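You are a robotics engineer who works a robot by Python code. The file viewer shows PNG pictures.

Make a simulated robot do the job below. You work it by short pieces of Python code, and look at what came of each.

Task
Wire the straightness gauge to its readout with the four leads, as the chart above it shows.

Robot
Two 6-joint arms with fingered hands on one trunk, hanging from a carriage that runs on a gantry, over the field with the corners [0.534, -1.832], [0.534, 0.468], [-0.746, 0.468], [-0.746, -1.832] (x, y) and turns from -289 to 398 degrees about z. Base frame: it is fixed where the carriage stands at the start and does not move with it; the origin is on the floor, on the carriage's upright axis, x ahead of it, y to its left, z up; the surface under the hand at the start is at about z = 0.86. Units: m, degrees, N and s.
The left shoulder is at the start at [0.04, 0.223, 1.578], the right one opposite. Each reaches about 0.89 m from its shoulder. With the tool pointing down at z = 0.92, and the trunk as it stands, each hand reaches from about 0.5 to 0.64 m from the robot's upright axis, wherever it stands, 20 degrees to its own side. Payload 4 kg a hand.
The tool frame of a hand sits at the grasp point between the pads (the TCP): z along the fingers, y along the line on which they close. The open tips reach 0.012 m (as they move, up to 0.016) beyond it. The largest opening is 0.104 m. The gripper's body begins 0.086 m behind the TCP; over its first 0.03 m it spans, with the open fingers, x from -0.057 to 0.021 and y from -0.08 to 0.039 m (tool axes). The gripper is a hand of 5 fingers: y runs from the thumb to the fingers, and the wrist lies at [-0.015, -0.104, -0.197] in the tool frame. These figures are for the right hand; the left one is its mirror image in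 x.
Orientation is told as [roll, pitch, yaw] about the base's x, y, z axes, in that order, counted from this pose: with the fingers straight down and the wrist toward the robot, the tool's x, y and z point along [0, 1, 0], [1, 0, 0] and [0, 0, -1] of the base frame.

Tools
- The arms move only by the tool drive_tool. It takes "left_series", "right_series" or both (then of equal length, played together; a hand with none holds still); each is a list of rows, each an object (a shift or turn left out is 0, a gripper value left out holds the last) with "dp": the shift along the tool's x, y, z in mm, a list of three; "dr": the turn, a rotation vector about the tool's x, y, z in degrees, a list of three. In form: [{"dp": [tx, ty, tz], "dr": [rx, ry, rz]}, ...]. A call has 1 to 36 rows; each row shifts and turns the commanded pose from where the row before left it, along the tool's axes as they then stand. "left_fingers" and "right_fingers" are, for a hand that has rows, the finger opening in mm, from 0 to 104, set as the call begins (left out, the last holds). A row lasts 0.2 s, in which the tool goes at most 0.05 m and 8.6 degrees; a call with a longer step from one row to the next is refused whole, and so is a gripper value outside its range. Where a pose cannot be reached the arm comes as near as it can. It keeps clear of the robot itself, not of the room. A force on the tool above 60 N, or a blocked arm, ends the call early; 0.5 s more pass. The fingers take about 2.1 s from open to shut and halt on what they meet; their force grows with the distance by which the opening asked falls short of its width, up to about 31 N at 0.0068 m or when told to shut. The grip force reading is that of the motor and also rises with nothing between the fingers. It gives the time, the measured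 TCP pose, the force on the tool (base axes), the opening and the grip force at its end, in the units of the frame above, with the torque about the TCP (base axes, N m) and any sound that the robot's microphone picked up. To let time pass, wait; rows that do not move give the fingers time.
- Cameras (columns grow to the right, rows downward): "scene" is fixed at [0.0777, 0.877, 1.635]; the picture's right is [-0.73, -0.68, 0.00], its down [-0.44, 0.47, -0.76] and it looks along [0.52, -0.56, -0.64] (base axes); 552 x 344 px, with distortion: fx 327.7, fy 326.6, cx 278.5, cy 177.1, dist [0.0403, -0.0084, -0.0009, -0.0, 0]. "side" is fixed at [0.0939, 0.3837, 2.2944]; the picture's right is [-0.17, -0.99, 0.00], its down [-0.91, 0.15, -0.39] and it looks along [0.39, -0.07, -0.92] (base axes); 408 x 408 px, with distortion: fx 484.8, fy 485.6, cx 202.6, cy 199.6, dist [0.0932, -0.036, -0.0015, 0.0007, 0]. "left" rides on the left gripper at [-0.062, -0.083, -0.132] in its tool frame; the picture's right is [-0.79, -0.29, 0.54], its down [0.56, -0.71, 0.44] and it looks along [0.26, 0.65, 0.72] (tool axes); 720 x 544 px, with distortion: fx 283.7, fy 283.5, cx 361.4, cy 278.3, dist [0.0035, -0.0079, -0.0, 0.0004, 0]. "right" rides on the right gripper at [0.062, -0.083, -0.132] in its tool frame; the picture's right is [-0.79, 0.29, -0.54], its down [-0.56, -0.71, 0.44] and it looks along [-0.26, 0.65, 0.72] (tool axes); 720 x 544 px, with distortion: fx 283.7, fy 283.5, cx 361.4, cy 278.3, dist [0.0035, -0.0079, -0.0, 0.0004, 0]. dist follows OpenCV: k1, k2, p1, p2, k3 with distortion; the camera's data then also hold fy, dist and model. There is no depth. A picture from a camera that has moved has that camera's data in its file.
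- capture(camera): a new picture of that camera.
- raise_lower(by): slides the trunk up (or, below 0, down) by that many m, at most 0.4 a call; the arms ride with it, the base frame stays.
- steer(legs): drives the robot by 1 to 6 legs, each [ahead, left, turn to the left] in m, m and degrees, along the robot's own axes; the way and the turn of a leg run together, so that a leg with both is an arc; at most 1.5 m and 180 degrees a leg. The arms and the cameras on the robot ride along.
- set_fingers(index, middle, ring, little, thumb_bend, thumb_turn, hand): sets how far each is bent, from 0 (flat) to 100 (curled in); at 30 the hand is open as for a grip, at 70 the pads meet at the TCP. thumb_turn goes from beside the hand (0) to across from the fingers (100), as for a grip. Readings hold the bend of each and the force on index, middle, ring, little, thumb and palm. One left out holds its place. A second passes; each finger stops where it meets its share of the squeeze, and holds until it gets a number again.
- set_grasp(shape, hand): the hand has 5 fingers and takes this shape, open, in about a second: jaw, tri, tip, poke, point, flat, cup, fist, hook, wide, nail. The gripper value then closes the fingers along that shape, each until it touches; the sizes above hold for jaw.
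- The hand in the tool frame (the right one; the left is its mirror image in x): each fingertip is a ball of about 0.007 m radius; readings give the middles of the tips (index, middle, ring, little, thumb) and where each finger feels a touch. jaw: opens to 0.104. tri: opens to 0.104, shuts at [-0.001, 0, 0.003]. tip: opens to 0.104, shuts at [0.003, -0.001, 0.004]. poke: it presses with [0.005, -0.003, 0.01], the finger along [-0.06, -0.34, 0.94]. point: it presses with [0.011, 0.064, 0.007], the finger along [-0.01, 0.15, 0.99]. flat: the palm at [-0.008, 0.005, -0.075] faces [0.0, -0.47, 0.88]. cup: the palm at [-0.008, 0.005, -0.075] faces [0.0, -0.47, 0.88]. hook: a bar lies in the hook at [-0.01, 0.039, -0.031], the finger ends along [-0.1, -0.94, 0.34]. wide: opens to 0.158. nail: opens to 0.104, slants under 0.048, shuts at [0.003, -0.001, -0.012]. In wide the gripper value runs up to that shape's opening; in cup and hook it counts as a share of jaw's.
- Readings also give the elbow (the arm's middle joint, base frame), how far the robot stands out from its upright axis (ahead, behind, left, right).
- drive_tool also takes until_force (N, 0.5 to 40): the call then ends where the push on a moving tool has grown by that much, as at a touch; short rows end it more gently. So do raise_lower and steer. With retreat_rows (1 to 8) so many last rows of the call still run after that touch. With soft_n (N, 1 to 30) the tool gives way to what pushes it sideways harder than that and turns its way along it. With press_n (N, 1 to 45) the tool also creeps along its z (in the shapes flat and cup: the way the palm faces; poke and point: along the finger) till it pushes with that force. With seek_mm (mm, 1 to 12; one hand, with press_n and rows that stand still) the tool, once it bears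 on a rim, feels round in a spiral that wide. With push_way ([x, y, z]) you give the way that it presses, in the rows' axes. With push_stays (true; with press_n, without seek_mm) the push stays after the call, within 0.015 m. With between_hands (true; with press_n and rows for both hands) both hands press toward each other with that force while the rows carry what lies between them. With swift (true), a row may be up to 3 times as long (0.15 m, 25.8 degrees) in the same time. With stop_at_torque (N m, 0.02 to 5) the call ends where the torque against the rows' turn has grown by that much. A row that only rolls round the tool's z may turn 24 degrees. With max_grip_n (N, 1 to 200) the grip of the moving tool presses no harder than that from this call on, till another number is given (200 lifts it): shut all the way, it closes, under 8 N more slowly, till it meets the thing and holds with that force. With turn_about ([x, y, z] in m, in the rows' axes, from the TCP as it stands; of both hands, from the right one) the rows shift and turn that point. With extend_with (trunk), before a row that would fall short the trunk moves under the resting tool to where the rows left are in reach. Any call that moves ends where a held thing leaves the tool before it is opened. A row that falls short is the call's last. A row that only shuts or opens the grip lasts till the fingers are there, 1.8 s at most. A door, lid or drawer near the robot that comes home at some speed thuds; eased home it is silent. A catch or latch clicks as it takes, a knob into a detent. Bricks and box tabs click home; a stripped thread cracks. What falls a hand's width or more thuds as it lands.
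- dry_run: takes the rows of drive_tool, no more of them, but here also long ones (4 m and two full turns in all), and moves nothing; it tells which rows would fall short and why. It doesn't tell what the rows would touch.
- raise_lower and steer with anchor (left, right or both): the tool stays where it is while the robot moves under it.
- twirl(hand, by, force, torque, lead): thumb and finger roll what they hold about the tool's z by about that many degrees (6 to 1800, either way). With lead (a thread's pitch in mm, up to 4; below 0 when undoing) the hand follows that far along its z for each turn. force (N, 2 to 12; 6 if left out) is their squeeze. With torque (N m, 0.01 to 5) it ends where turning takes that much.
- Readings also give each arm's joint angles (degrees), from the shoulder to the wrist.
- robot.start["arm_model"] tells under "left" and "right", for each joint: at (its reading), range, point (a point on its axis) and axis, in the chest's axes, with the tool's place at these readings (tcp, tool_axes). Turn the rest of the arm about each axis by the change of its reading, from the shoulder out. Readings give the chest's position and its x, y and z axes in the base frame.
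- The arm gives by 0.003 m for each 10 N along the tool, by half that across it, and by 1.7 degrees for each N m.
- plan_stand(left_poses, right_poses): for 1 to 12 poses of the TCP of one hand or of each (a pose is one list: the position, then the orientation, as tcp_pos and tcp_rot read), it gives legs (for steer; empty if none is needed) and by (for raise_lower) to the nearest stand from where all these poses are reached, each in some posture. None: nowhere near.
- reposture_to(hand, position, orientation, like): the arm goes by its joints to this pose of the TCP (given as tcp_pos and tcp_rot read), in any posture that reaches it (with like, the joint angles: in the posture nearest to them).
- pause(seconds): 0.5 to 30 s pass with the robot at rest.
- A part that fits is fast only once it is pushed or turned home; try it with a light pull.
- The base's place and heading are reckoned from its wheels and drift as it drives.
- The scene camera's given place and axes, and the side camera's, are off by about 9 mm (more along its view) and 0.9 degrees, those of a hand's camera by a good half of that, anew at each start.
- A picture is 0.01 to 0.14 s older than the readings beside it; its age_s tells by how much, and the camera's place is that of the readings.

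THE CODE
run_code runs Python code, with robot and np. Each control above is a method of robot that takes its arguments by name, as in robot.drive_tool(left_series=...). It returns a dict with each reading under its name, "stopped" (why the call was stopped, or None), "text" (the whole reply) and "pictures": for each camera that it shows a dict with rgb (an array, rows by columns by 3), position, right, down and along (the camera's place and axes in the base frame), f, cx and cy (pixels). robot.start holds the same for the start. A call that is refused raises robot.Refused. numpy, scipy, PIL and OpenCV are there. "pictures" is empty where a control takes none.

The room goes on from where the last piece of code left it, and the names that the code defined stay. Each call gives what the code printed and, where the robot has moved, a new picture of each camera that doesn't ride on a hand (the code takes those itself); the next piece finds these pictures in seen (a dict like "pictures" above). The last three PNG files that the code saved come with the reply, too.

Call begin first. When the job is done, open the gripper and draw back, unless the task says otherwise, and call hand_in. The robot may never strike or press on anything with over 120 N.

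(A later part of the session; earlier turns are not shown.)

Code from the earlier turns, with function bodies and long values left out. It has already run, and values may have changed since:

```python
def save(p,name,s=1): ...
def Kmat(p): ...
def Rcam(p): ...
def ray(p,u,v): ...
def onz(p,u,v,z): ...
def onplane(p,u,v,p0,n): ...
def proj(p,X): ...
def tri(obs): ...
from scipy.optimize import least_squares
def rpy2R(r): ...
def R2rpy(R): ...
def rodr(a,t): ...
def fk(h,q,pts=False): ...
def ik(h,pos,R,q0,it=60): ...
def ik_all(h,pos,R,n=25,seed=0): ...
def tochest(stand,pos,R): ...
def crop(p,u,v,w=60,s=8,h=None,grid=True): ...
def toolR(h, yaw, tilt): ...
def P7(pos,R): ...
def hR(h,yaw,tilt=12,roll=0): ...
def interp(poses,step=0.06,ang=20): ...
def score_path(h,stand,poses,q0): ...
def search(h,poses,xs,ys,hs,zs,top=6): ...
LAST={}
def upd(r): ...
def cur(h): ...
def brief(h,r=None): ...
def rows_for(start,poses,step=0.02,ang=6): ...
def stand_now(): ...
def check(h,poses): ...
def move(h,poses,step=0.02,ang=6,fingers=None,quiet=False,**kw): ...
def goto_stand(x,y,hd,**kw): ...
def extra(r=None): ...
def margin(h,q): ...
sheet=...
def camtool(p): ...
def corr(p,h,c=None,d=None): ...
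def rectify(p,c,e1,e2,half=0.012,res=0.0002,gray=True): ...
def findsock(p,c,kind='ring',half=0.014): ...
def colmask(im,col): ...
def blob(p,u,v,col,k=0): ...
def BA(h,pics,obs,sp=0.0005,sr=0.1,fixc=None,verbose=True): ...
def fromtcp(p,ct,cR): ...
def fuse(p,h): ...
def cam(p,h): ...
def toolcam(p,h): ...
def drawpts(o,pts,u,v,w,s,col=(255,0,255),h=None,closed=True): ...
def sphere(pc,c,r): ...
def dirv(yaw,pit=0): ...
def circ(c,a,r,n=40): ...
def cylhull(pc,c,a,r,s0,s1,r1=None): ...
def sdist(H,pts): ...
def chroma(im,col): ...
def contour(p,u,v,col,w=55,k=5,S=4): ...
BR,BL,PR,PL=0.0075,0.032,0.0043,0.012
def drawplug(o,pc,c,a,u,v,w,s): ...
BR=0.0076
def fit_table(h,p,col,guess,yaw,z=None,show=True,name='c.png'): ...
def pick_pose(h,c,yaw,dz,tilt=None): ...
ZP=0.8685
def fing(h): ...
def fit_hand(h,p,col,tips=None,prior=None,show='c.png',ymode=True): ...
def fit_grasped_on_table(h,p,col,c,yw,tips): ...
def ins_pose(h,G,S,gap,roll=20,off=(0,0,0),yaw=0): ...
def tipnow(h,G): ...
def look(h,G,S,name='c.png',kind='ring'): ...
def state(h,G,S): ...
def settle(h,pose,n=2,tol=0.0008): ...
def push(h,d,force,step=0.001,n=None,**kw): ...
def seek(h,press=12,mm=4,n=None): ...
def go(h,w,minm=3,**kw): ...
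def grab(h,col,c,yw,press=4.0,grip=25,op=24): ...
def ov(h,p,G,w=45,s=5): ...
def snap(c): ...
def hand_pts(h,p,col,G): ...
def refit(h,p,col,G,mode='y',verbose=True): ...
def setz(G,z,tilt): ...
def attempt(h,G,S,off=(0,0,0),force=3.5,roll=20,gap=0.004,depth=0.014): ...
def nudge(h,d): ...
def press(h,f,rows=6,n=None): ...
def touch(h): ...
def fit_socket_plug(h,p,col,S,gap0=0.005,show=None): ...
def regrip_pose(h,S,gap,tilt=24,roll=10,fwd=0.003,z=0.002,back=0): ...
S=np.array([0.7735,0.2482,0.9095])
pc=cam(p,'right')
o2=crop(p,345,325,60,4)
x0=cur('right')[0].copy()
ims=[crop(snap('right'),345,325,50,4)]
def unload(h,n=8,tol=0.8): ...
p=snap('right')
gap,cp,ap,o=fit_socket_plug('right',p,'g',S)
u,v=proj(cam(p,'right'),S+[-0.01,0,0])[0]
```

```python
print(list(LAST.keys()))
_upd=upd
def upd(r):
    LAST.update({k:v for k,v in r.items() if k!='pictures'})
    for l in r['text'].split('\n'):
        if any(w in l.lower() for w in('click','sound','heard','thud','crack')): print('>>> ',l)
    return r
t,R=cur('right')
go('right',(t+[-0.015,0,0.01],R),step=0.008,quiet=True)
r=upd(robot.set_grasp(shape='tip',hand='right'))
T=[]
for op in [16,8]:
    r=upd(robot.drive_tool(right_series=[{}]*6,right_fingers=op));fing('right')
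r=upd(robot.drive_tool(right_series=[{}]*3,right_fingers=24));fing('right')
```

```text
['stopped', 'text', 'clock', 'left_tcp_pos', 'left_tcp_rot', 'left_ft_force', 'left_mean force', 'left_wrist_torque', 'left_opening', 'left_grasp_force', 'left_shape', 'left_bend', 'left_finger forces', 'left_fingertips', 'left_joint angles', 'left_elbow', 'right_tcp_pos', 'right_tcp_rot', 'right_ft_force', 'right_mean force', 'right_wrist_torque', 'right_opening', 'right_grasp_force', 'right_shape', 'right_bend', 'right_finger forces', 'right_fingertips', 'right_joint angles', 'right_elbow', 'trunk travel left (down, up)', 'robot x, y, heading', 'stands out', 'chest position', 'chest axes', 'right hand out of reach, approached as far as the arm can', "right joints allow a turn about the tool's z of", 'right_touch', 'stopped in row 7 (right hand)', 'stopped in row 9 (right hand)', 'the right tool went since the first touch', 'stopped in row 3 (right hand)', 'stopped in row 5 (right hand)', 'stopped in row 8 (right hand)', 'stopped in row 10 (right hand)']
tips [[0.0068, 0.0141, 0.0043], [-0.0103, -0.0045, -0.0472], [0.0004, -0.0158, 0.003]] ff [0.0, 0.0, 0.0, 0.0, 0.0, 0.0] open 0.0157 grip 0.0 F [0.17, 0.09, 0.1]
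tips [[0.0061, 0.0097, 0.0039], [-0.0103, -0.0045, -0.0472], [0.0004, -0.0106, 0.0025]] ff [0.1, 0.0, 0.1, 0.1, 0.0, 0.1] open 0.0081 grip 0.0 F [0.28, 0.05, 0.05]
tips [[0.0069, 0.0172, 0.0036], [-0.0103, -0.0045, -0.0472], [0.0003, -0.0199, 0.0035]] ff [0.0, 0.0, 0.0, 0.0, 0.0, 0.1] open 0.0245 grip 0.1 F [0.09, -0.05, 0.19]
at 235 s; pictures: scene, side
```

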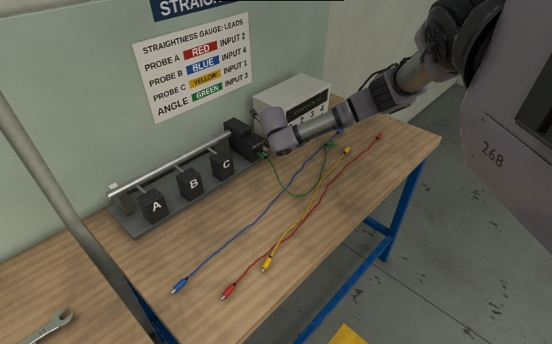

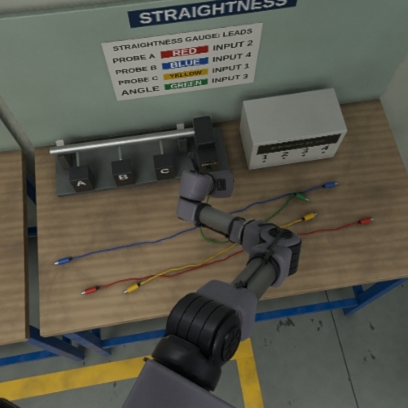

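```python
def rear_pose(h,S,gap,tilt=18,roll=12,behind=0.0075,back=0.0):
    sg=1 if h=='right' else -1
    R=hR(h,0,tilt,roll);L=np.array([sg*5.7,20.3,1.2]);L/=np.linalg.norm(L);ax=np.cross(L,[0,1,0]);Q=rodr(ax/np.linalg.norm(ax),np.arcsin(np.linalg.norm(ax)))
    R=R@Q;mid=np.array([sg*0.0032,-0.0004,0.0033])
    return (S-np.array([gap+BL+behind,0,0])-R@mid-R[:,2]*back,R)
S=np.array([0.7735,0.2484,0.9095]);gap=0.0043
print(check('right',[rear_pose('right',S,gap,back=0.03),rear_pose('right',S,-0.01)]))
go('right',[rear_pose('right',S,gap,back=0.03)],step=0.008,ang=3);upd(robot.pause(seconds=0.5))
go('right',[rear_pose('right',S,gap)],step=0.004,until_force=3);upd(robot.pause(seconds=0.5));settle('right',rear_pose('right',S,gap),2);brief('right')
def br(o,k=1.8): return np.clip(o.astype(float)*k,0,255).astype(np.uint8)
p0=snap('right')
r=upd(robot.drive_tool(right_series=[{}]*6,right_fingers=0,max_grip_n=15));fing('right');touch('right')
p1=snap('right');save(br(np.hstack([crop(p0,335,320,60,5),crop(p1,335,320,60,5)])),'c.png')
```

```text
(np.float64(11.884583383557072), array([ -0.,  43.,   0.,  57.,  22., -78., 151.]))
right pos [0.7164, 0.2452, 0.9393] rot [14.6, 12.9, -106.1] F [0.0, -0.3, -0.7] T [0.01, 0.01, 0.0] open 0.0245 grip 0.0 q [-11.3, 47.8, 0.0, 73.2, 28.1, -82.9, 158.4] stopped: None
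   err mm [-0.2  0.9 -0.7] deg 0.43
right pos [0.7266, 0.2492, 0.9117] rot [14.1, 13.4, -106.7] F [-0.2, 0.2, -0.1] T [-0.04, -0.02, -0.01] open 0.0245 grip 0.1 q [-3.3, 42.8, 0.0, 61.7, 22.9, -79.2, 152.9] stopped: None
   err mm [ 0.9  0.6 -0. ] deg 0.44
right pos [0.7252, 0.2477, 0.9116] rot [14.6, 13.2, -106.6] F [0.5, -1.0, -0.2] T [0.0, 0.01, 0.0] open 0.0245 grip 0.0 q [-3.5, 42.8, 0.0, 62.1, 22.3, -79.3, 153.5] stopped: None
tips [[0.0057, 0.0063, 0.005], [-0.0102, -0.003, -0.058], [-0.0012, -0.0091, 0.0035]] ff [14.7, 0.0, 0.0, 0.0, 12.3, 0.0] open 0.0 grip 15.3 F [-0.07, -0.51, 0.08]
touch [[0.0058, 0.0023, 0.0038], None, None, None, [0.0012, -0.0043, 0.0025]]
at 244 s; pictures: scene, side, c.png
```

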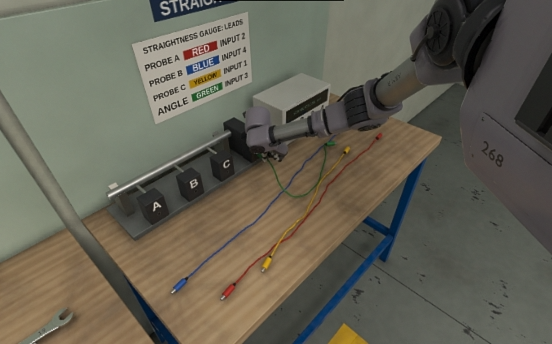

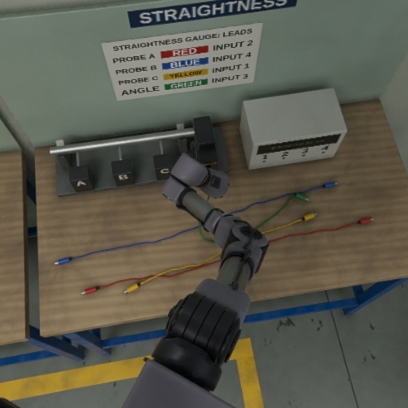

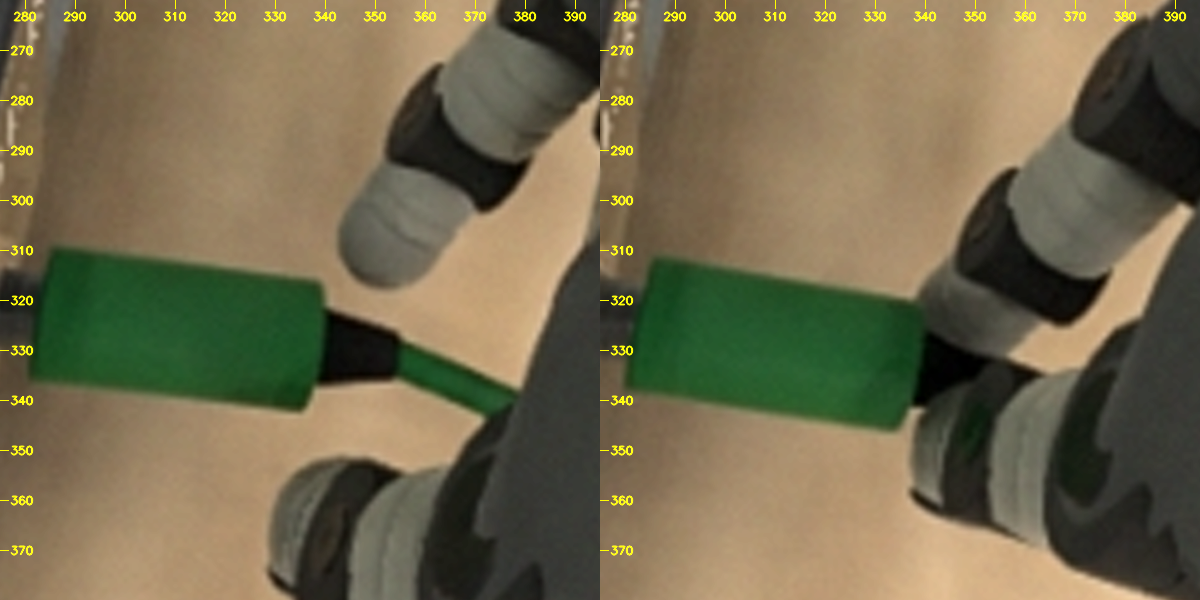

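```python
r=upd(robot.drive_tool(right_series=[{}]*3,right_fingers=0,max_grip_n=25));fing('right')
def steppush(h,fmax,n=14,dx=0.0025,ref=None,stop_click=True,pics=None,maxtravel=0.014):
    ref=cur(h)[0].copy() if ref is None else ref
    for k in range(n):
        e=ref-cur(h)[0];F=np.array(LAST[h+'_mean force'])
        lat=np.clip(0.5*e[1:]+F[1:]*0.00015,-0.0012,0.0012)
        r=nudge(h,[dx,lat[0],lat[1]]);F=np.array(LAST[h+'_mean force']);d=(cur(h)[0]-ref)*1000
        print(k,'d',d.round(1),'F',F.round(1),'T',LAST[h+'_wrist_torque'],'op',LAST[h+'_opening'],'ff',LAST[h+'_finger forces'],r['stopped'] or '')
        if pics is not None: pics.append(snap(h))
        if r['stopped'] or -F[0]>fmax or d[0]>maxtravel*1000 or np.abs(d[1:]).max()>5 or (stop_click and 'click' in r['text']): break
    return r
pics=[];r=steppush('right',27,pics=pics,maxtravel=0.011);touch('right')
idx=np.linspace(0,len(pics)-1,4).astype(int)
save(br(sheet([crop(pics[i],320,320,65,5,h=45) for i in idx],2)),'c.png')
```

```text
tips [[0.0054, 0.004, 0.0037], [-0.0102, -0.003, -0.058], [-0.0028, -0.0059, 0.0023]] ff [18.7, 0.1, 0.0, 0.1, 11.7, 0.0] open 0.0 grip 25.1 F [0.57, -1.19, 0.05]
0 d [ 2.1 -0.3 -0.6] F [-4.5 -1.9 -0.2] T [0.0, 0.07, -0.15] op 0.0 ff [20.2, 0.1, 0.0, 0.0, 13.0, 0.0] 
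1 d [ 2.3 -2.  -0.6] F [-7.  -2.1 -0. ] T [-0.01, 0.03, -0.14] op 0.0 ff [22.5, 0.1, 0.0, 0.1, 13.0, 0.0] 
2 d [ 2.8 -1.1 -1.4] F [-8.7 -3.   0.2] T [-0.01, 0.11, -0.15] op 0.0 ff [25.8, 0.0, 0.1, 0.0, 13.0, 0.0] 
3 d [ 3.9 -1.  -1.3] F [-12.3  -3.3  -0.2] T [0.02, 0.05, -0.19] op 0.0 ff [26.8, 0.0, 0.0, 0.0, 12.1, 0.1] 
4 d [ 4.3 -1.3 -1.4] F [-13.9  -2.7  -1.3] T [-0.03, 0.03, -0.23] op 0.0 ff [27.9, 0.0, 0.1, 0.0, 12.5, 0.0] 
5 d [ 4.6 -2.7 -3.3] F [-18.1  -3.4  -0.4] T [-0.02, 0.07, -0.22] op 0.0 ff [29.5, 0.0, 0.0, 0.1, 13.4, 0.1] 
6 d [ 5.3 -0.4 -2.5] F [-20.3  -4.1  -2.1] T [-0.05, 0.07, -0.25] op 0.0 ff [32.3, 0.1, 0.1, 0.0, 12.4, 0.0] 
7 d [ 5.1 -1.2 -4.3] F [-22.9  -2.   -5.2] T [-0.02, 0.03, -0.23] op 0.0 ff [30.4, 0.0, 0.1, 0.1, 12.8, 0.0] 
8 d [ 5.3 -0.9 -4.2] F [-25.4  -2.4  -7.2] T [0.02, 0.05, -0.24] op 0.0 ff [32.5, 0.0, 0.0, 0.0, 12.5, 0.0] 
9 d [ 6.5 -2.2 -4.9] F [-31.   -1.9  -6.6] T [-0.04, 0.04, -0.21] op 0.0 ff [34.3, 0.0, 0.0, 0.1, 12.5, 0.0] 
touch [[0.0064, 0.0019, -0.0011], None, None, None, [-0.0016, 0.0004, -0.0066]]
at 254 s; pictures: scene, side, c.png
```

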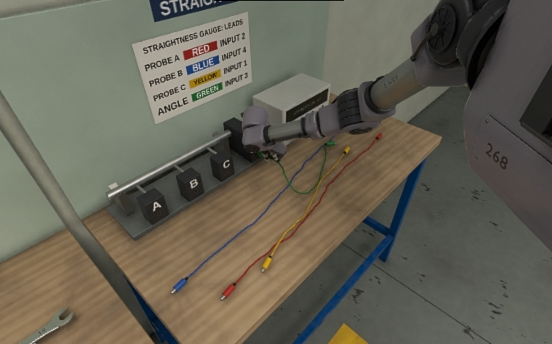

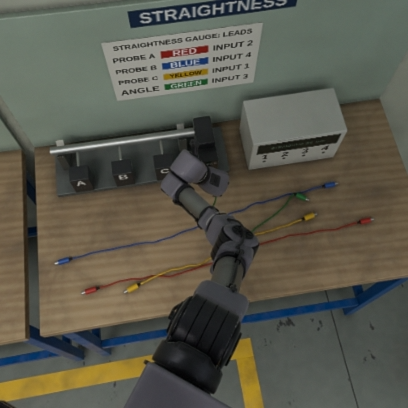

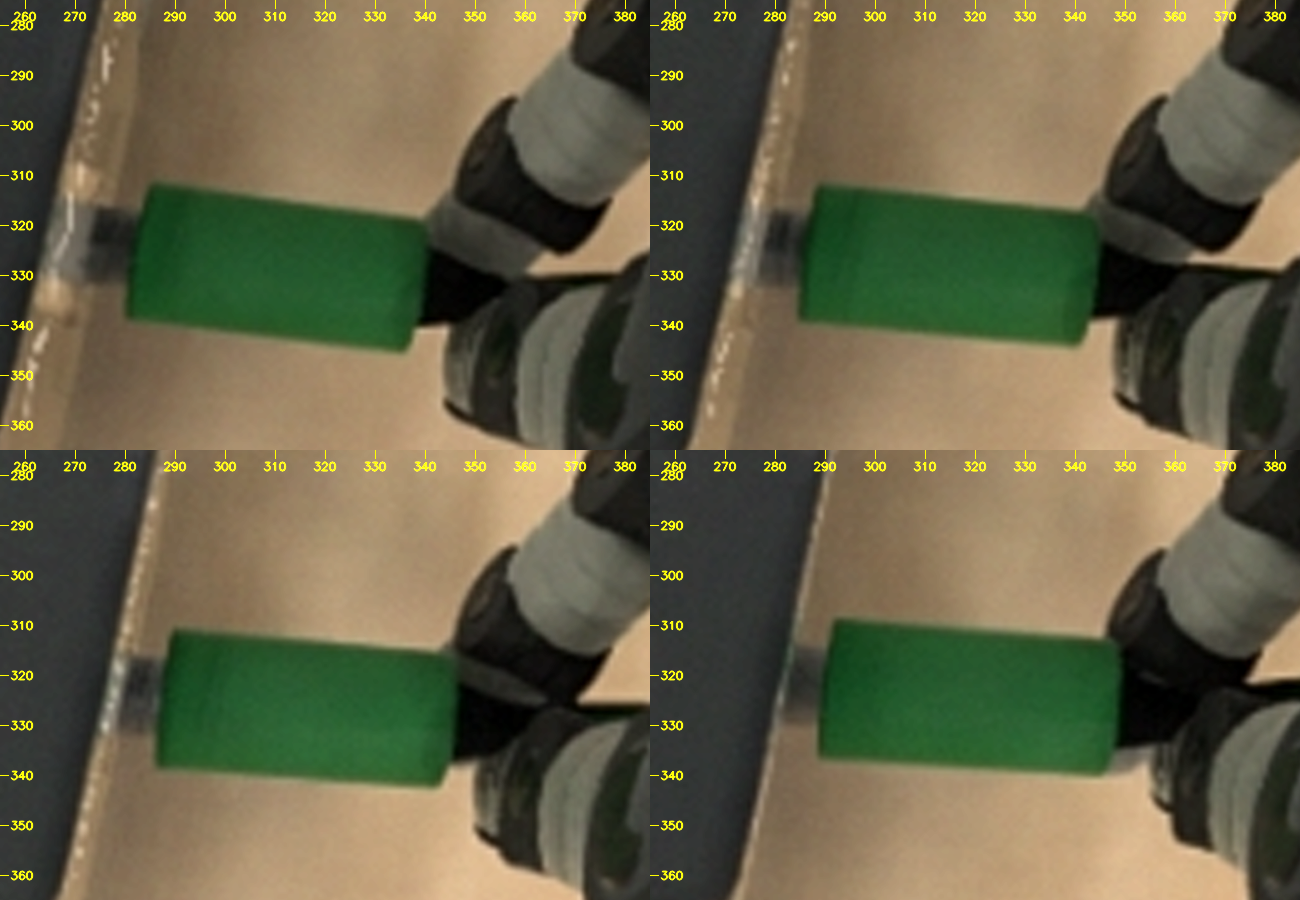

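```python
nudge('right',[-0.008,0,-0.002]);print(LAST['right_mean force'])
unload('right',10,1.0);brief('right')
r=upd(robot.drive_tool(right_series=[{}]*5,right_fingers=26));fing('right')
go('right',[rear_pose('right',S,gap+0.003,back=0.03)],step=0.005,ang=3);upd(robot.pause(seconds=0.6))
p=snap('right');gap,cp,ap,o=fit_socket_plug('right',p,'g',S)
u,v=proj(cam(p,'right'),S+[-0.015,0,0])[0]
save(br(crop(p,u,v,45,10)),'c.png')
```

```text
[-16.94, -3.02, -9.86]
unloaded 9 [-0.21, -1.72, -1.1] [-0.01, 0.09, -0.05]
right pos [0.7278, 0.2448, 0.9059] rot [14.2, 13.3, -106.7] F [0.4, -1.4, -1.7] T [-0.01, 0.09, -0.05] open 0.0 grip 25.4 q [-1.8, 42.3, 0.0, 59.0, 21.9, -78.0, 151.9] stopped: None
tips [[0.0071, 0.0202, 0.004], [-0.0088, -0.0027, -0.0471], [0.0002, -0.02, 0.0029]] ff [0.1, 0.0, 0.1, 0.0, 0.0, 0.0] open 0.0272 grip 0.2 F [-0.39, -0.26, -1.17]
right pos [0.7141, 0.2441, 0.9425] rot [14.4, 13.2, -106.5] F [0.3, 0.2, -0.2] T [-0.03, -0.02, -0.03] open 0.0273 grip 0.0 q [-11.9, 48.3, 0.0, 74.0, 29.0, -83.1, 159.0] stopped: None
   err mm [ 0.5 -0.2  2.5] deg 0.14
gap mm 5.0 yaw -0.5 pitch -7.7 dy -1.3
at 270 s; pictures: scene, side, c.png
```

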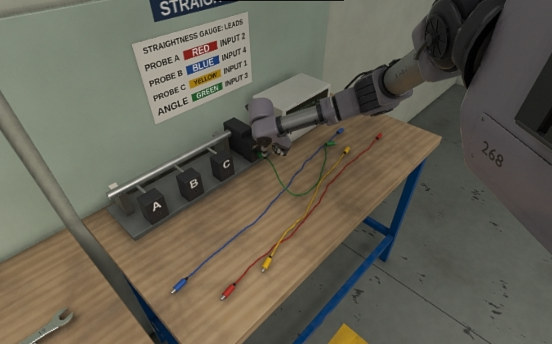

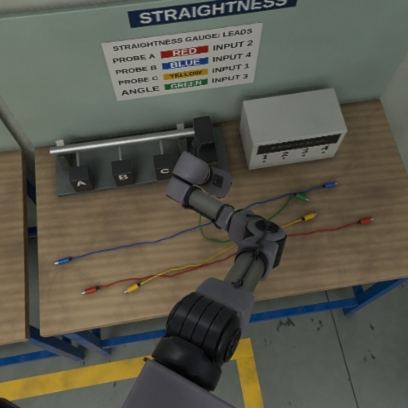

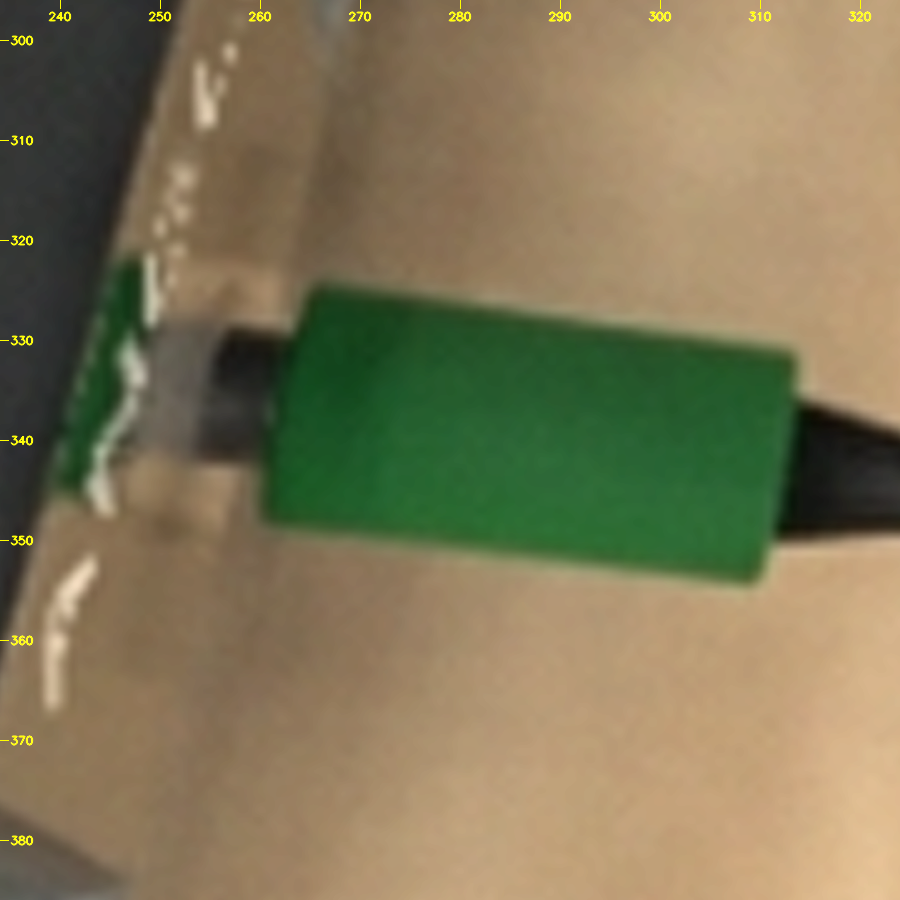

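```python
t,R=cur('right')
go('right',(t+[-0.01,0,0.015],R),step=0.008,quiet=True)
r=upd(robot.set_grasp(shape='tri',hand='right'))
r=upd(robot.drive_tool(right_series=[{}]*3,right_fingers=28))
gap=0.0047;S=np.array([0.7735,0.2480,0.9100])
kw=dict(tilt=21,roll=12,z=0.004)
go('right',[regrip_pose('right',S,gap,back=0.03,**kw)],step=0.008,ang=3,quiet=True);upd(robot.pause(seconds=0.5))
go('right',[regrip_pose('right',S,gap,**kw)],step=0.004,until_force=3,quiet=True);upd(robot.pause(seconds=0.5));settle('right',regrip_pose('right',S,gap,**kw),2);brief('right')
p0=snap('right')
r=upd(robot.drive_tool(right_series=[{}]*6,right_fingers=0,max_grip_n=25));fing('right');touch('right')
unload('right',4,0.8)
pics=[snap('right')];ref=cur('right')[0].copy()
for k in range(8):
    nudge('right',[-0.001,0,0]);F=np.array(LAST['right_mean force']);d=(cur('right')[0]-ref)*1000;print(k,d.round(1),F.round(1),LAST['right_wrist_torque']);pics.append(snap('right'))
    if F[0]>5.5 or d[0]<-3: break
save(br(sheet([crop(q,335,325,45,5) for q in (p0,pics[0],pics[len(pics)//2],pics[-1])],2)),'c.png')
```

```text
right pos [0.749, 0.2467, 0.9154] rot [20.9, 12.1, -89.9] F [0.4, 0.3, -0.2] T [0.01, 0.02, -0.01] open 0.0271 grip 0.1 q [-8.5, 43.1, 0.0, 64.1, 15.0, -67.4, 147.1] stopped: None
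tips [[0.0064, 0.0108, 0.0051], [-0.0098, 0.0109, 0.0041], [-0.0006, -0.0141, 0.0035]] ff [15.4, 10.3, 0.0, 0.1, 24.4, 0.1] open 0.0064 grip 25.0 F [-0.09, -0.62, 0.5]
touch [[0.0059, 0.0072, 0.0052], [-0.0088, 0.0054, 0.0029], None, None, [-0.0009, -0.0084, 0.0034]]
unloaded 2 [0.03, -0.53, 0.55] [0.01, -0.05, 0.01]
0 [-0.1 -0.3  0.3] [0.8 0.6 0.4] [0.01, -0.03, 0.0]
1 [ 0.3 -0.6  0. ] [ 2.5  0.4 -0.4] [-0.01, -0.02, -0.04]
2 [ 0.1 -0.7  0.3] [ 4.5  1.  -0.2] [0.0, -0.04, 0.01]
3 [-1.8  1.3  1. ] [ 6.1  0.7 -0.2] [0.04, 0.01, 0.05]
at 290 s; pictures: scene, side, c.png
```

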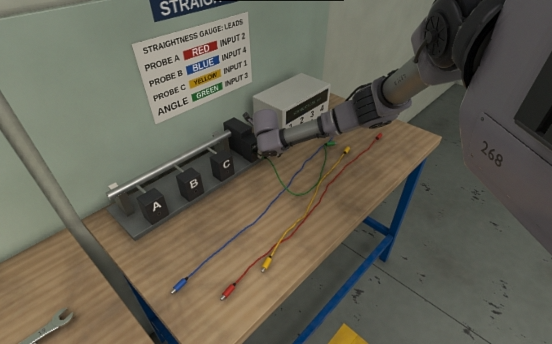

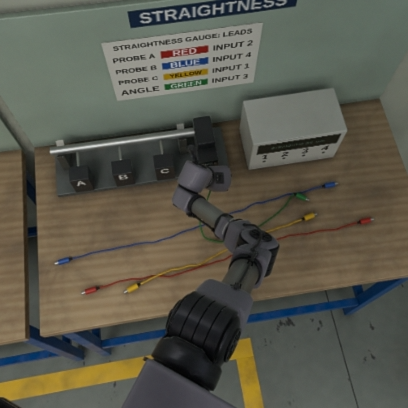

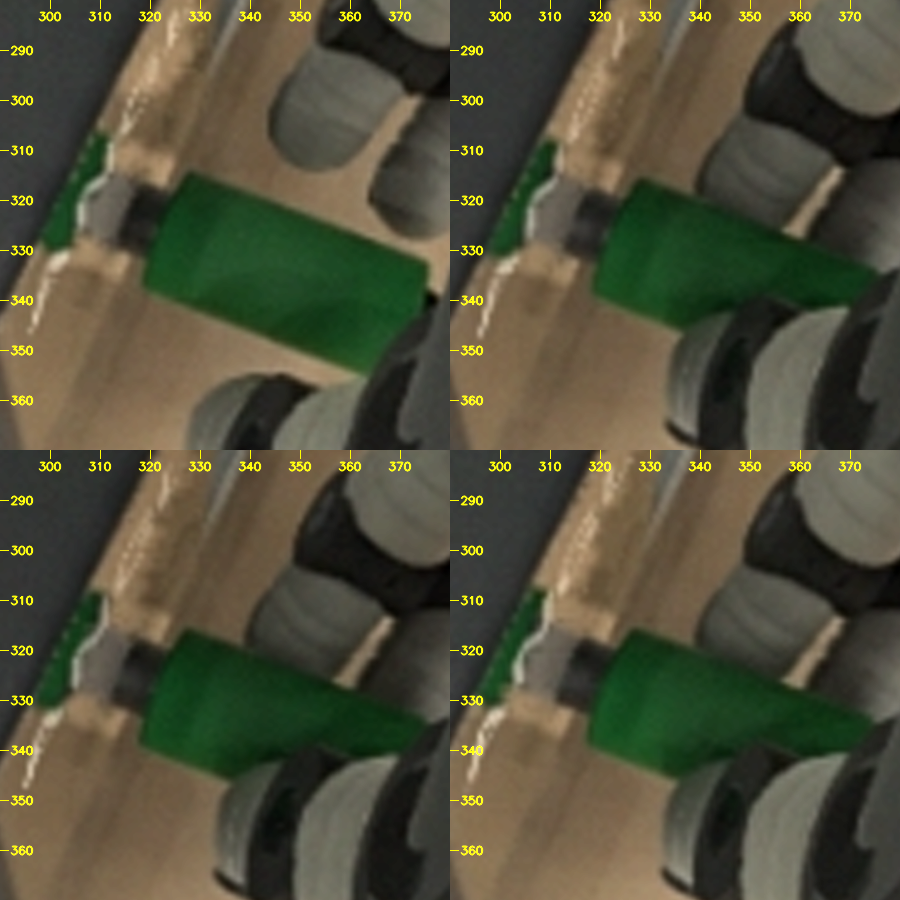

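```python
for k in range(8):
    r=nudge('right',[-0.001,0,0]);F=np.array(LAST['right_mean force']);d=(cur('right')[0]-ref)*1000;print(k,d.round(1),F.round(1),LAST['right_wrist_torque'],LAST['right_opening']);pics.append(snap('right'))
    if F[0]>12 or d[0]<-4.5 or F[0]<3: break
n=len(pics);save(br(sheet([crop(q,335,325,45,5) for q in (pics[0],pics[-3],pics[-2],pics[-1])],2)),'c.png')
```

```text
0 [-4.7 -0.5  1.2] [2.  0.7 0.5] [0.02, 0.0, -0.04] 0.0063
at 291 s; pictures: scene, side, c.png
```

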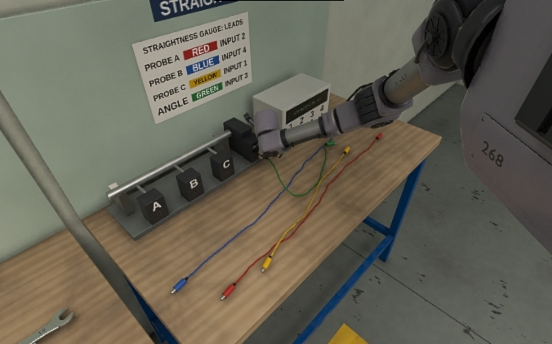

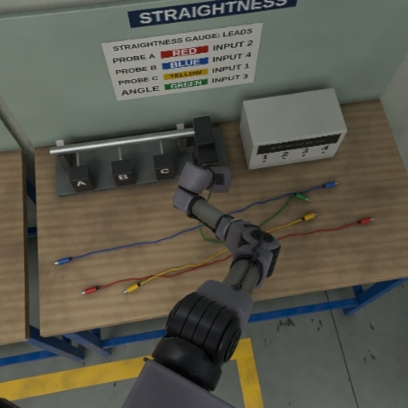

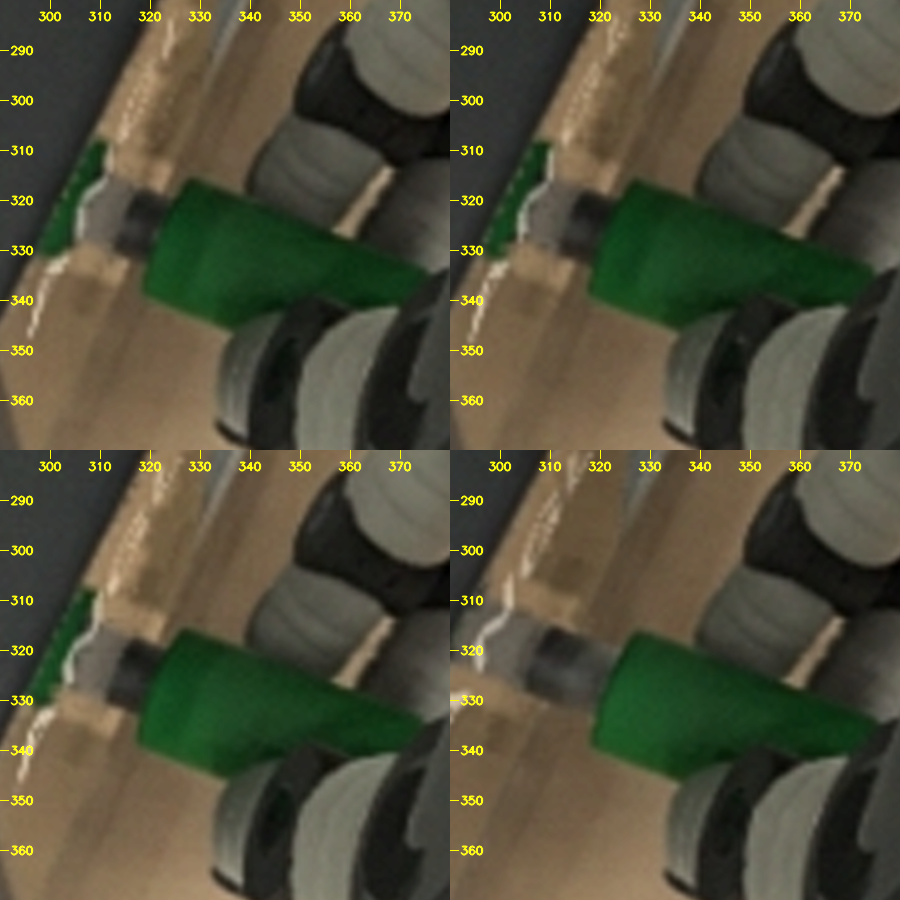

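```python
pics=[]
for k in range(16):
    r=nudge('right',[0.001,0,0]);F=np.array(LAST['right_mean force']);d=(cur('right')[0]-ref)*1000;print(k,d.round(1),F.round(1),LAST['right_wrist_torque'],LAST['right_opening']);pics.append(snap('right'))
    if F[0]<-11.5: break
save(br(sheet([crop(q,322,322,30,4,h=22) for q in pics],4)),'c.png')
```

```text
0 [-4.2 -0.8 -1.5] [-1.6  0.3  1.5] [0.03, -0.04, -0.03] 0.0063
1 [-3.7 -0.8 -1.3] [-2.4 -0.2  0.6] [0.02, -0.02, 0.0] 0.0063
2 [-2.9  1.6 -1.5] [-3.8 -0.1  1.4] [0.03, -0.02, -0.01] 0.0064
3 [-2.9  1.6 -1.5] [-3.8 -0.1  1.4] [0.0, -0.07, 0.0] 0.0064
4 [-2.5  1.8 -1.6] [-4.6 -0.3  1.8] [-0.01, -0.02, 0.0] 0.0062
5 [-1.   0.5 -0.1] [-4.7 -0.3  1.6] [0.01, -0.01, -0.02] 0.0062
6 [-1.   0.6 -0.1] [-5.  -0.6  1.6] [0.01, -0.01, -0.01] 0.0062
7 [-0.7 -0.3 -0.8] [-6.9 -0.1  2. ] [0.03, -0.06, 0.01] 0.0062
8 [-0.7 -0.3 -0.8] [-6.8  0.1  2.1] [0.01, -0.05, 0.03] 0.0062
9 [-0.2 -0.2 -0.7] [-8.3 -0.6  2.2] [-0.01, 0.0, 0.02] 0.0062
10 [ 1.5 -0.7 -2.2] [-8.9 -0.3  2.6] [0.04, -0.06, -0.01] 0.0061
11 [ 1.7 -1.  -2.5] [-9.7  0.2  2.4] [0.02, -0.04, 0.02] 0.0061
12 [ 1.6 -0.8 -3. ] [-11.4  -0.6   3. ] [-0.01, -0.03, 0.03] 0.0061
>>>  heard: snap
13 [ 3.6 -0.4 -1.3] [-9.8  0.3  2.3] [0.0, -0.04, 0.01] 0.0062
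14 [ 5.6 -1.4 -1.5] [-8.8  0.5  3. ] [0.01, -0.06, 0.03] 0.0062
15 [ 6.  -1.6 -1.7] [-10.    0.7   2.9] [0.01, -0.02, 0.03] 0.0062
at 306 s; pictures: scene, side, c.png
```

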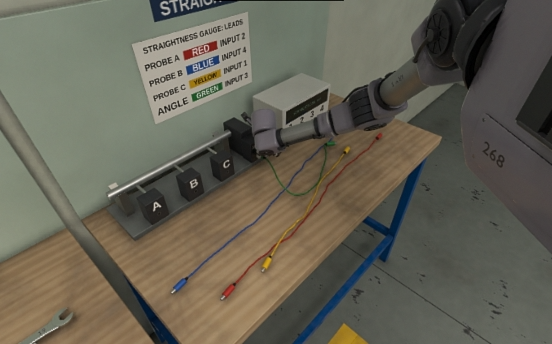

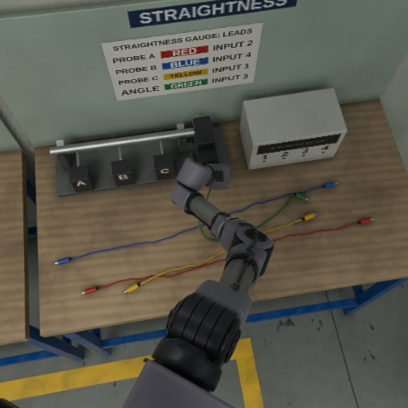

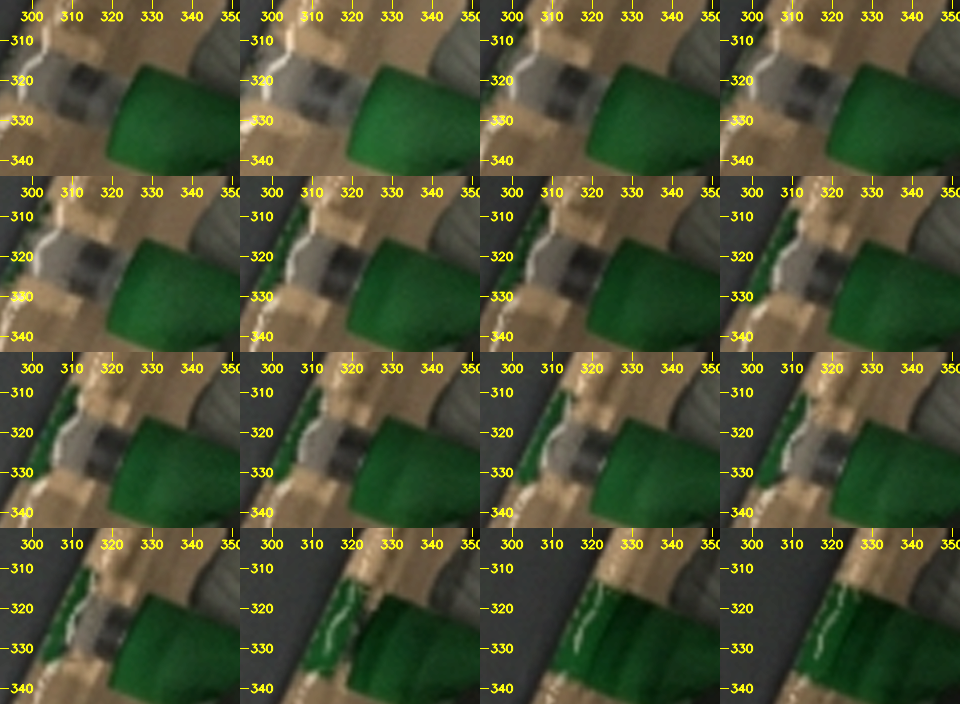

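```python
def finish(h,pull=3.5,op=30):
    ref=cur(h)[0].copy();pa=snap(h)
    F=np.array(LAST[h+'_mean force'])
    nudge(h,np.clip(F*0.0004,-0.005,0.005));unload(h,5,1.0)
    for k in range(5):
        nudge(h,[-0.001,0,0]);F=np.array(LAST[h+'_mean force']);d=(cur(h)[0]-ref)*1000;print('pull',d.round(1),F.round(1))
        if F[0]>pull or d[0]<-4.5: break
    pb=snap(h)
    for k in range(6):
        nudge(h,[0.0015,0,0]);F=np.array(LAST[h+'_mean force'])
        if F[0]<-3: break
    print('reseat',((cur(h)[0]-ref)*1000).round(1),F.round(1))
    unload(h,4,1.0)
    upd(robot.drive_tool(**{h+'_series':[{}]*5,h+'_fingers':op}));fing(h)
    return pa,pb,snap(h)
pa,pb,pc_=finish('right')
t,R=cur('right')
go('right',[(t-R[:,2]*0.03+[-0.003,0,0],R)],step=0.005,quiet=True);upd(robot.pause(seconds=0.5))
p=snap('right');gap,cp,ap,o=fit_socket_plug('right',p,'g',S,0.0)
save(br(sheet([crop(q,330,325,48,5) for q in (pa,pb,pc_)]+[o],2)),'c.png')
```

```text
unloaded 4 [0.14, 0.6, 0.16] [0.0, -0.02, 0.0]
pull [-1.9  1.9  0.9] [ 2.8  0.4 -0.1]
pull [-2.1  1.9  1.1] [ 4.8  1.  -0. ]
reseat [-1.2  1.7  0.6] [-4.3  0.3  1.6]
unloaded 2 [-0.83, -0.26, 0.03] [-0.02, -0.05, 0.03]
tips [[0.0078, 0.0219, 0.004], [-0.0102, 0.0219, 0.0026], [-0.0004, -0.0244, 0.0032]] ff [0.0, 0.0, 0.0, 0.0, 0.0, 0.0] open 0.0327 grip 0.1 F [-0.41, -0.06, 0.1]
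gap mm -1.1 yaw 0.6 pitch -0.4 dy 1.0
at 322 s; pictures: scene, side, c.png
```

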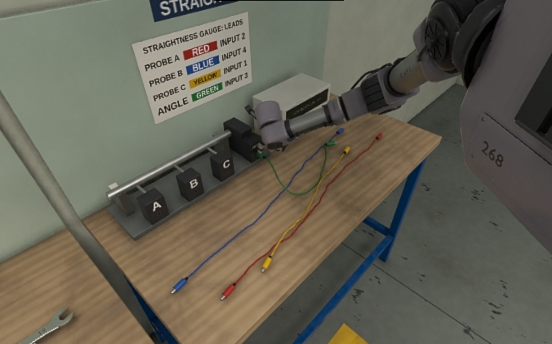

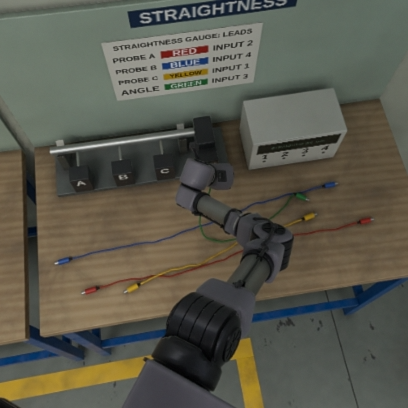

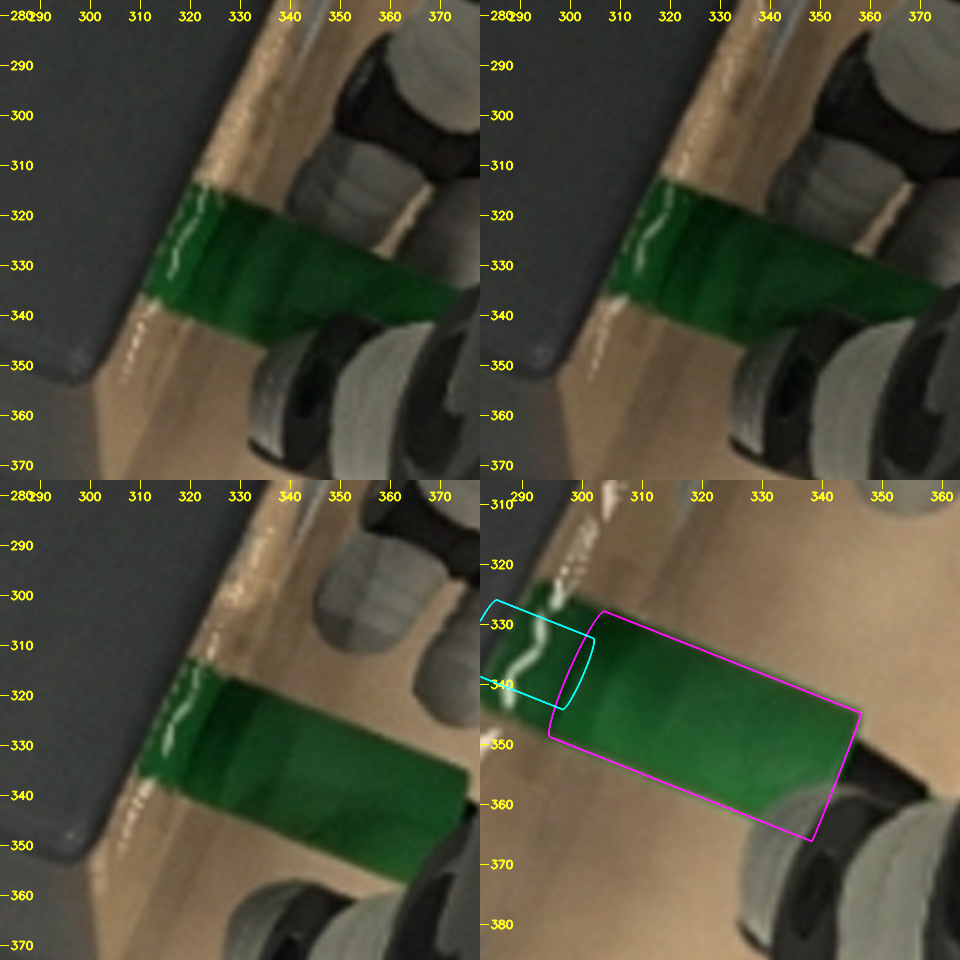

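```python
t,R=cur('right')
c,yw=np.array([0.5614,0.7309,ZP]),97.7
def view_pose(h,c,yw,dz=0.05,back=0.012):
    p,R=pick_pose(h,c,yw,dz);return (p-dirv(yw)*back-R[:,1]*0.004,R)
w=[(np.array([0.69,0.27,0.98]),hR('right',10,10,10)),(np.array([0.62,0.52,0.98]),hR('right',55,3,0)),view_pose('right',c,yw,0.09),view_pose('right',c,yw)]
print(check('right',w),check('right',w+[pick_pose('right',c,yw,0.002)]))
go('right',w,step=0.02,ang=5,fingers=28);upd(robot.pause(seconds=0.6))
p=snap('right');c,yw=fit_table('right',p,'b',c,yw)
```

```text
(np.float64(10.796130131562505), array([ 11.,  -4.,   0.,  71., -34., -57.,  59.])) (np.float64(10.796130131562505), array([ 15.,  -4.,   0.,  56., -38., -48.,  67.]))
right pos [0.5602, 0.7145, 0.917] rot [3.0, -0.2, 7.5] F [-0.1, -0.9, 0.7] T [-0.02, -0.02, 0.0] open 0.0277 grip 0.0 q [11.3, -4.2, 0.0, 69.9, -34.3, -56.0, 59.6] stopped: None
   err mm [ 0.7 -0.5 -1.5] deg 0.28
plug b [0.5604 0.7301 0.8685] 97.4 res 0.18
at 329 s; pictures: scene, side, c.png
```

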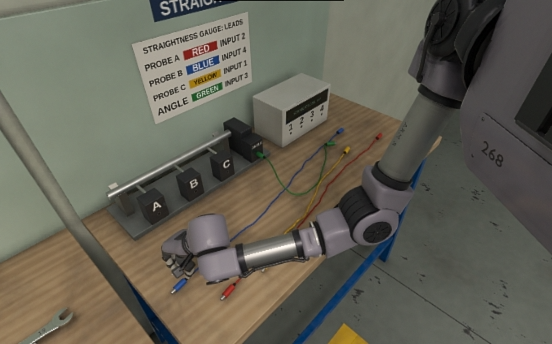

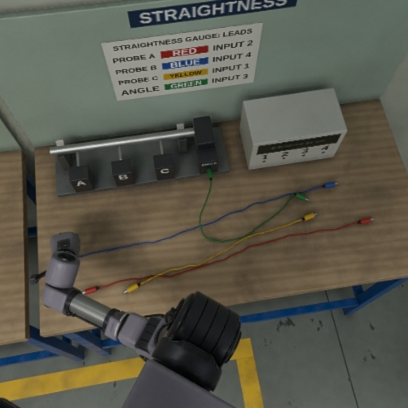

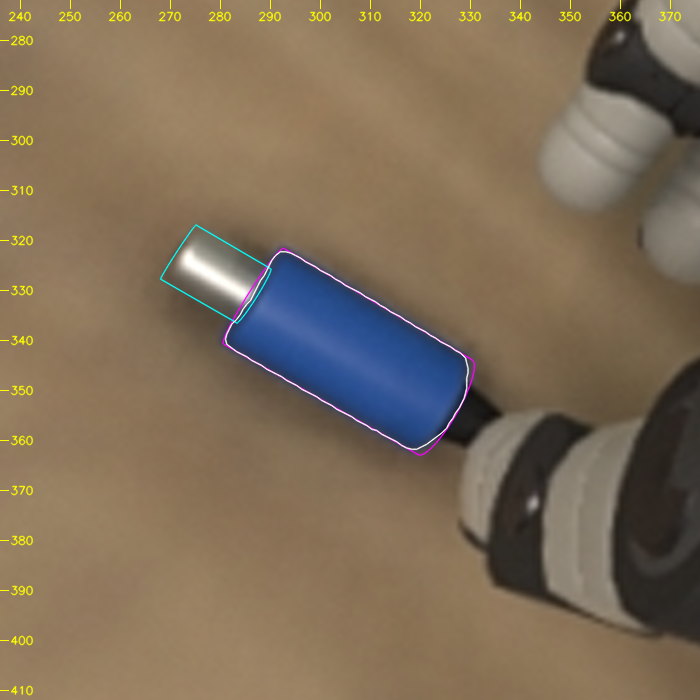

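```python
G,p0,p1=grab('right','b',c,yw);touch('right')
t,R=cur('right');go('right',(t+[0,0,0.03],R),step=0.004,quiet=True);upd(robot.pause(seconds=0.6));fing('right');touch('right');p2=snap('right')
G=refit('right',p2,'b',G)
save(sheet([ov('right',q,G,45,5) for q in (p0,p1,p2)],3),'s.png')
```

```text
on table c [ 0.8 -1.1 11.7] axis yaw 0.6 tilt 3.0 tip [28.8 -0.8 13.1] dists [np.float64(21.3), np.float64(21.8), np.float64(19.7)]
right joints allow a turn about the tool's z of: [50.0, -110.0]
stopped in row 8 (right hand): the force on the tool changed by as much as was asked; the commanded pose now lies on the row's line, as far along as the tool got
right pos [0.5598, 0.725, 0.8719] rot [3.1, -0.2, 6.9] F [0.8, -0.4, 2.7] T [-0.01, -0.02, -0.06] open 0.0241 grip 0.1 q [15.2, -4.1, 0.0, 55.3, -39.3, -47.8, 68.5] stopped: stopped in row 8 (right hand): the force on the tool changed by as much as was asked; the commanded pose now lies on the row's line, as far along as the tool got
tips [[0.0072, 0.0189, 0.0043], [-0.01, 0.0182, 0.0034], [-0.0003, -0.0195, 0.0037]] ff [0.1, 3.2, 0.0, 0.0, 1.6, 0.0] open 0.0246 grip 0.1 F [-0.55, -0.24, 3.48]
right pos [0.5612, 0.7251, 0.8713] rot [3.3, 0.0, 7.0] F [-0.7, -0.7, 5.0] T [-0.06, 0.01, 0.01] open 0.0246 grip 0.1 q [15.2, -4.0, 0.0, 55.1, -39.0, -47.6, 68.5] stopped: None
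tips [[0.0061, 0.0118, 0.0045], [-0.01, 0.012, 0.0029], [-0.0016, -0.0127, 0.0019]] ff [16.0, 9.5, 0.0, 0.1, 22.5, 0.0] open 0.0105 grip 24.8 F [0.51, -0.04, 3.45]
right pos [0.5613, 0.7251, 0.8713] rot [3.4, -0.2, 7.0] F [0.1, -0.3, 3.9] T [0.04, -0.02, -0.01] open 0.0105 grip 24.8 q [15.1, -4.0, 0.0, 55.2, -38.9, -47.5, 68.6] stopped: None
right joints allow a turn about the tool's z of: [50.0, -110.0]
on table c [ 2.5 -1.5  2.9] axis yaw -0.5 tilt 3.4 tip [30.5 -1.8  4.6] dists [np.float64(13.4), np.float64(13.5), np.float64(11.2)]
touch [[0.0062, 0.0081, 0.0052], [-0.0098, 0.0067, 0.0028], None, None, [-0.0003, -0.0082, 0.0011]]
tips [[0.0061, 0.0118, 0.0045], [-0.01, 0.012, 0.0029], [-0.0002, -0.0128, 0.0022]] ff [14.0, 9.7, 0.1, 0.0, 23.7, 0.0] open 0.0105 grip 25.1 F [0.08, 0.01, -0.39]
touch [[0.0064, 0.0072, 0.0041], [-0.0102, 0.0072, 0.0028], None, None, [-0.0001, -0.0071, 0.0019]]
refit y c [ 3.2 -1.3  2.9] yaw 0.3 tilt 3.4 tip [31.1 -1.1  4.6] px 0.23
at 341 s; pictures: scene, side, s.png
```

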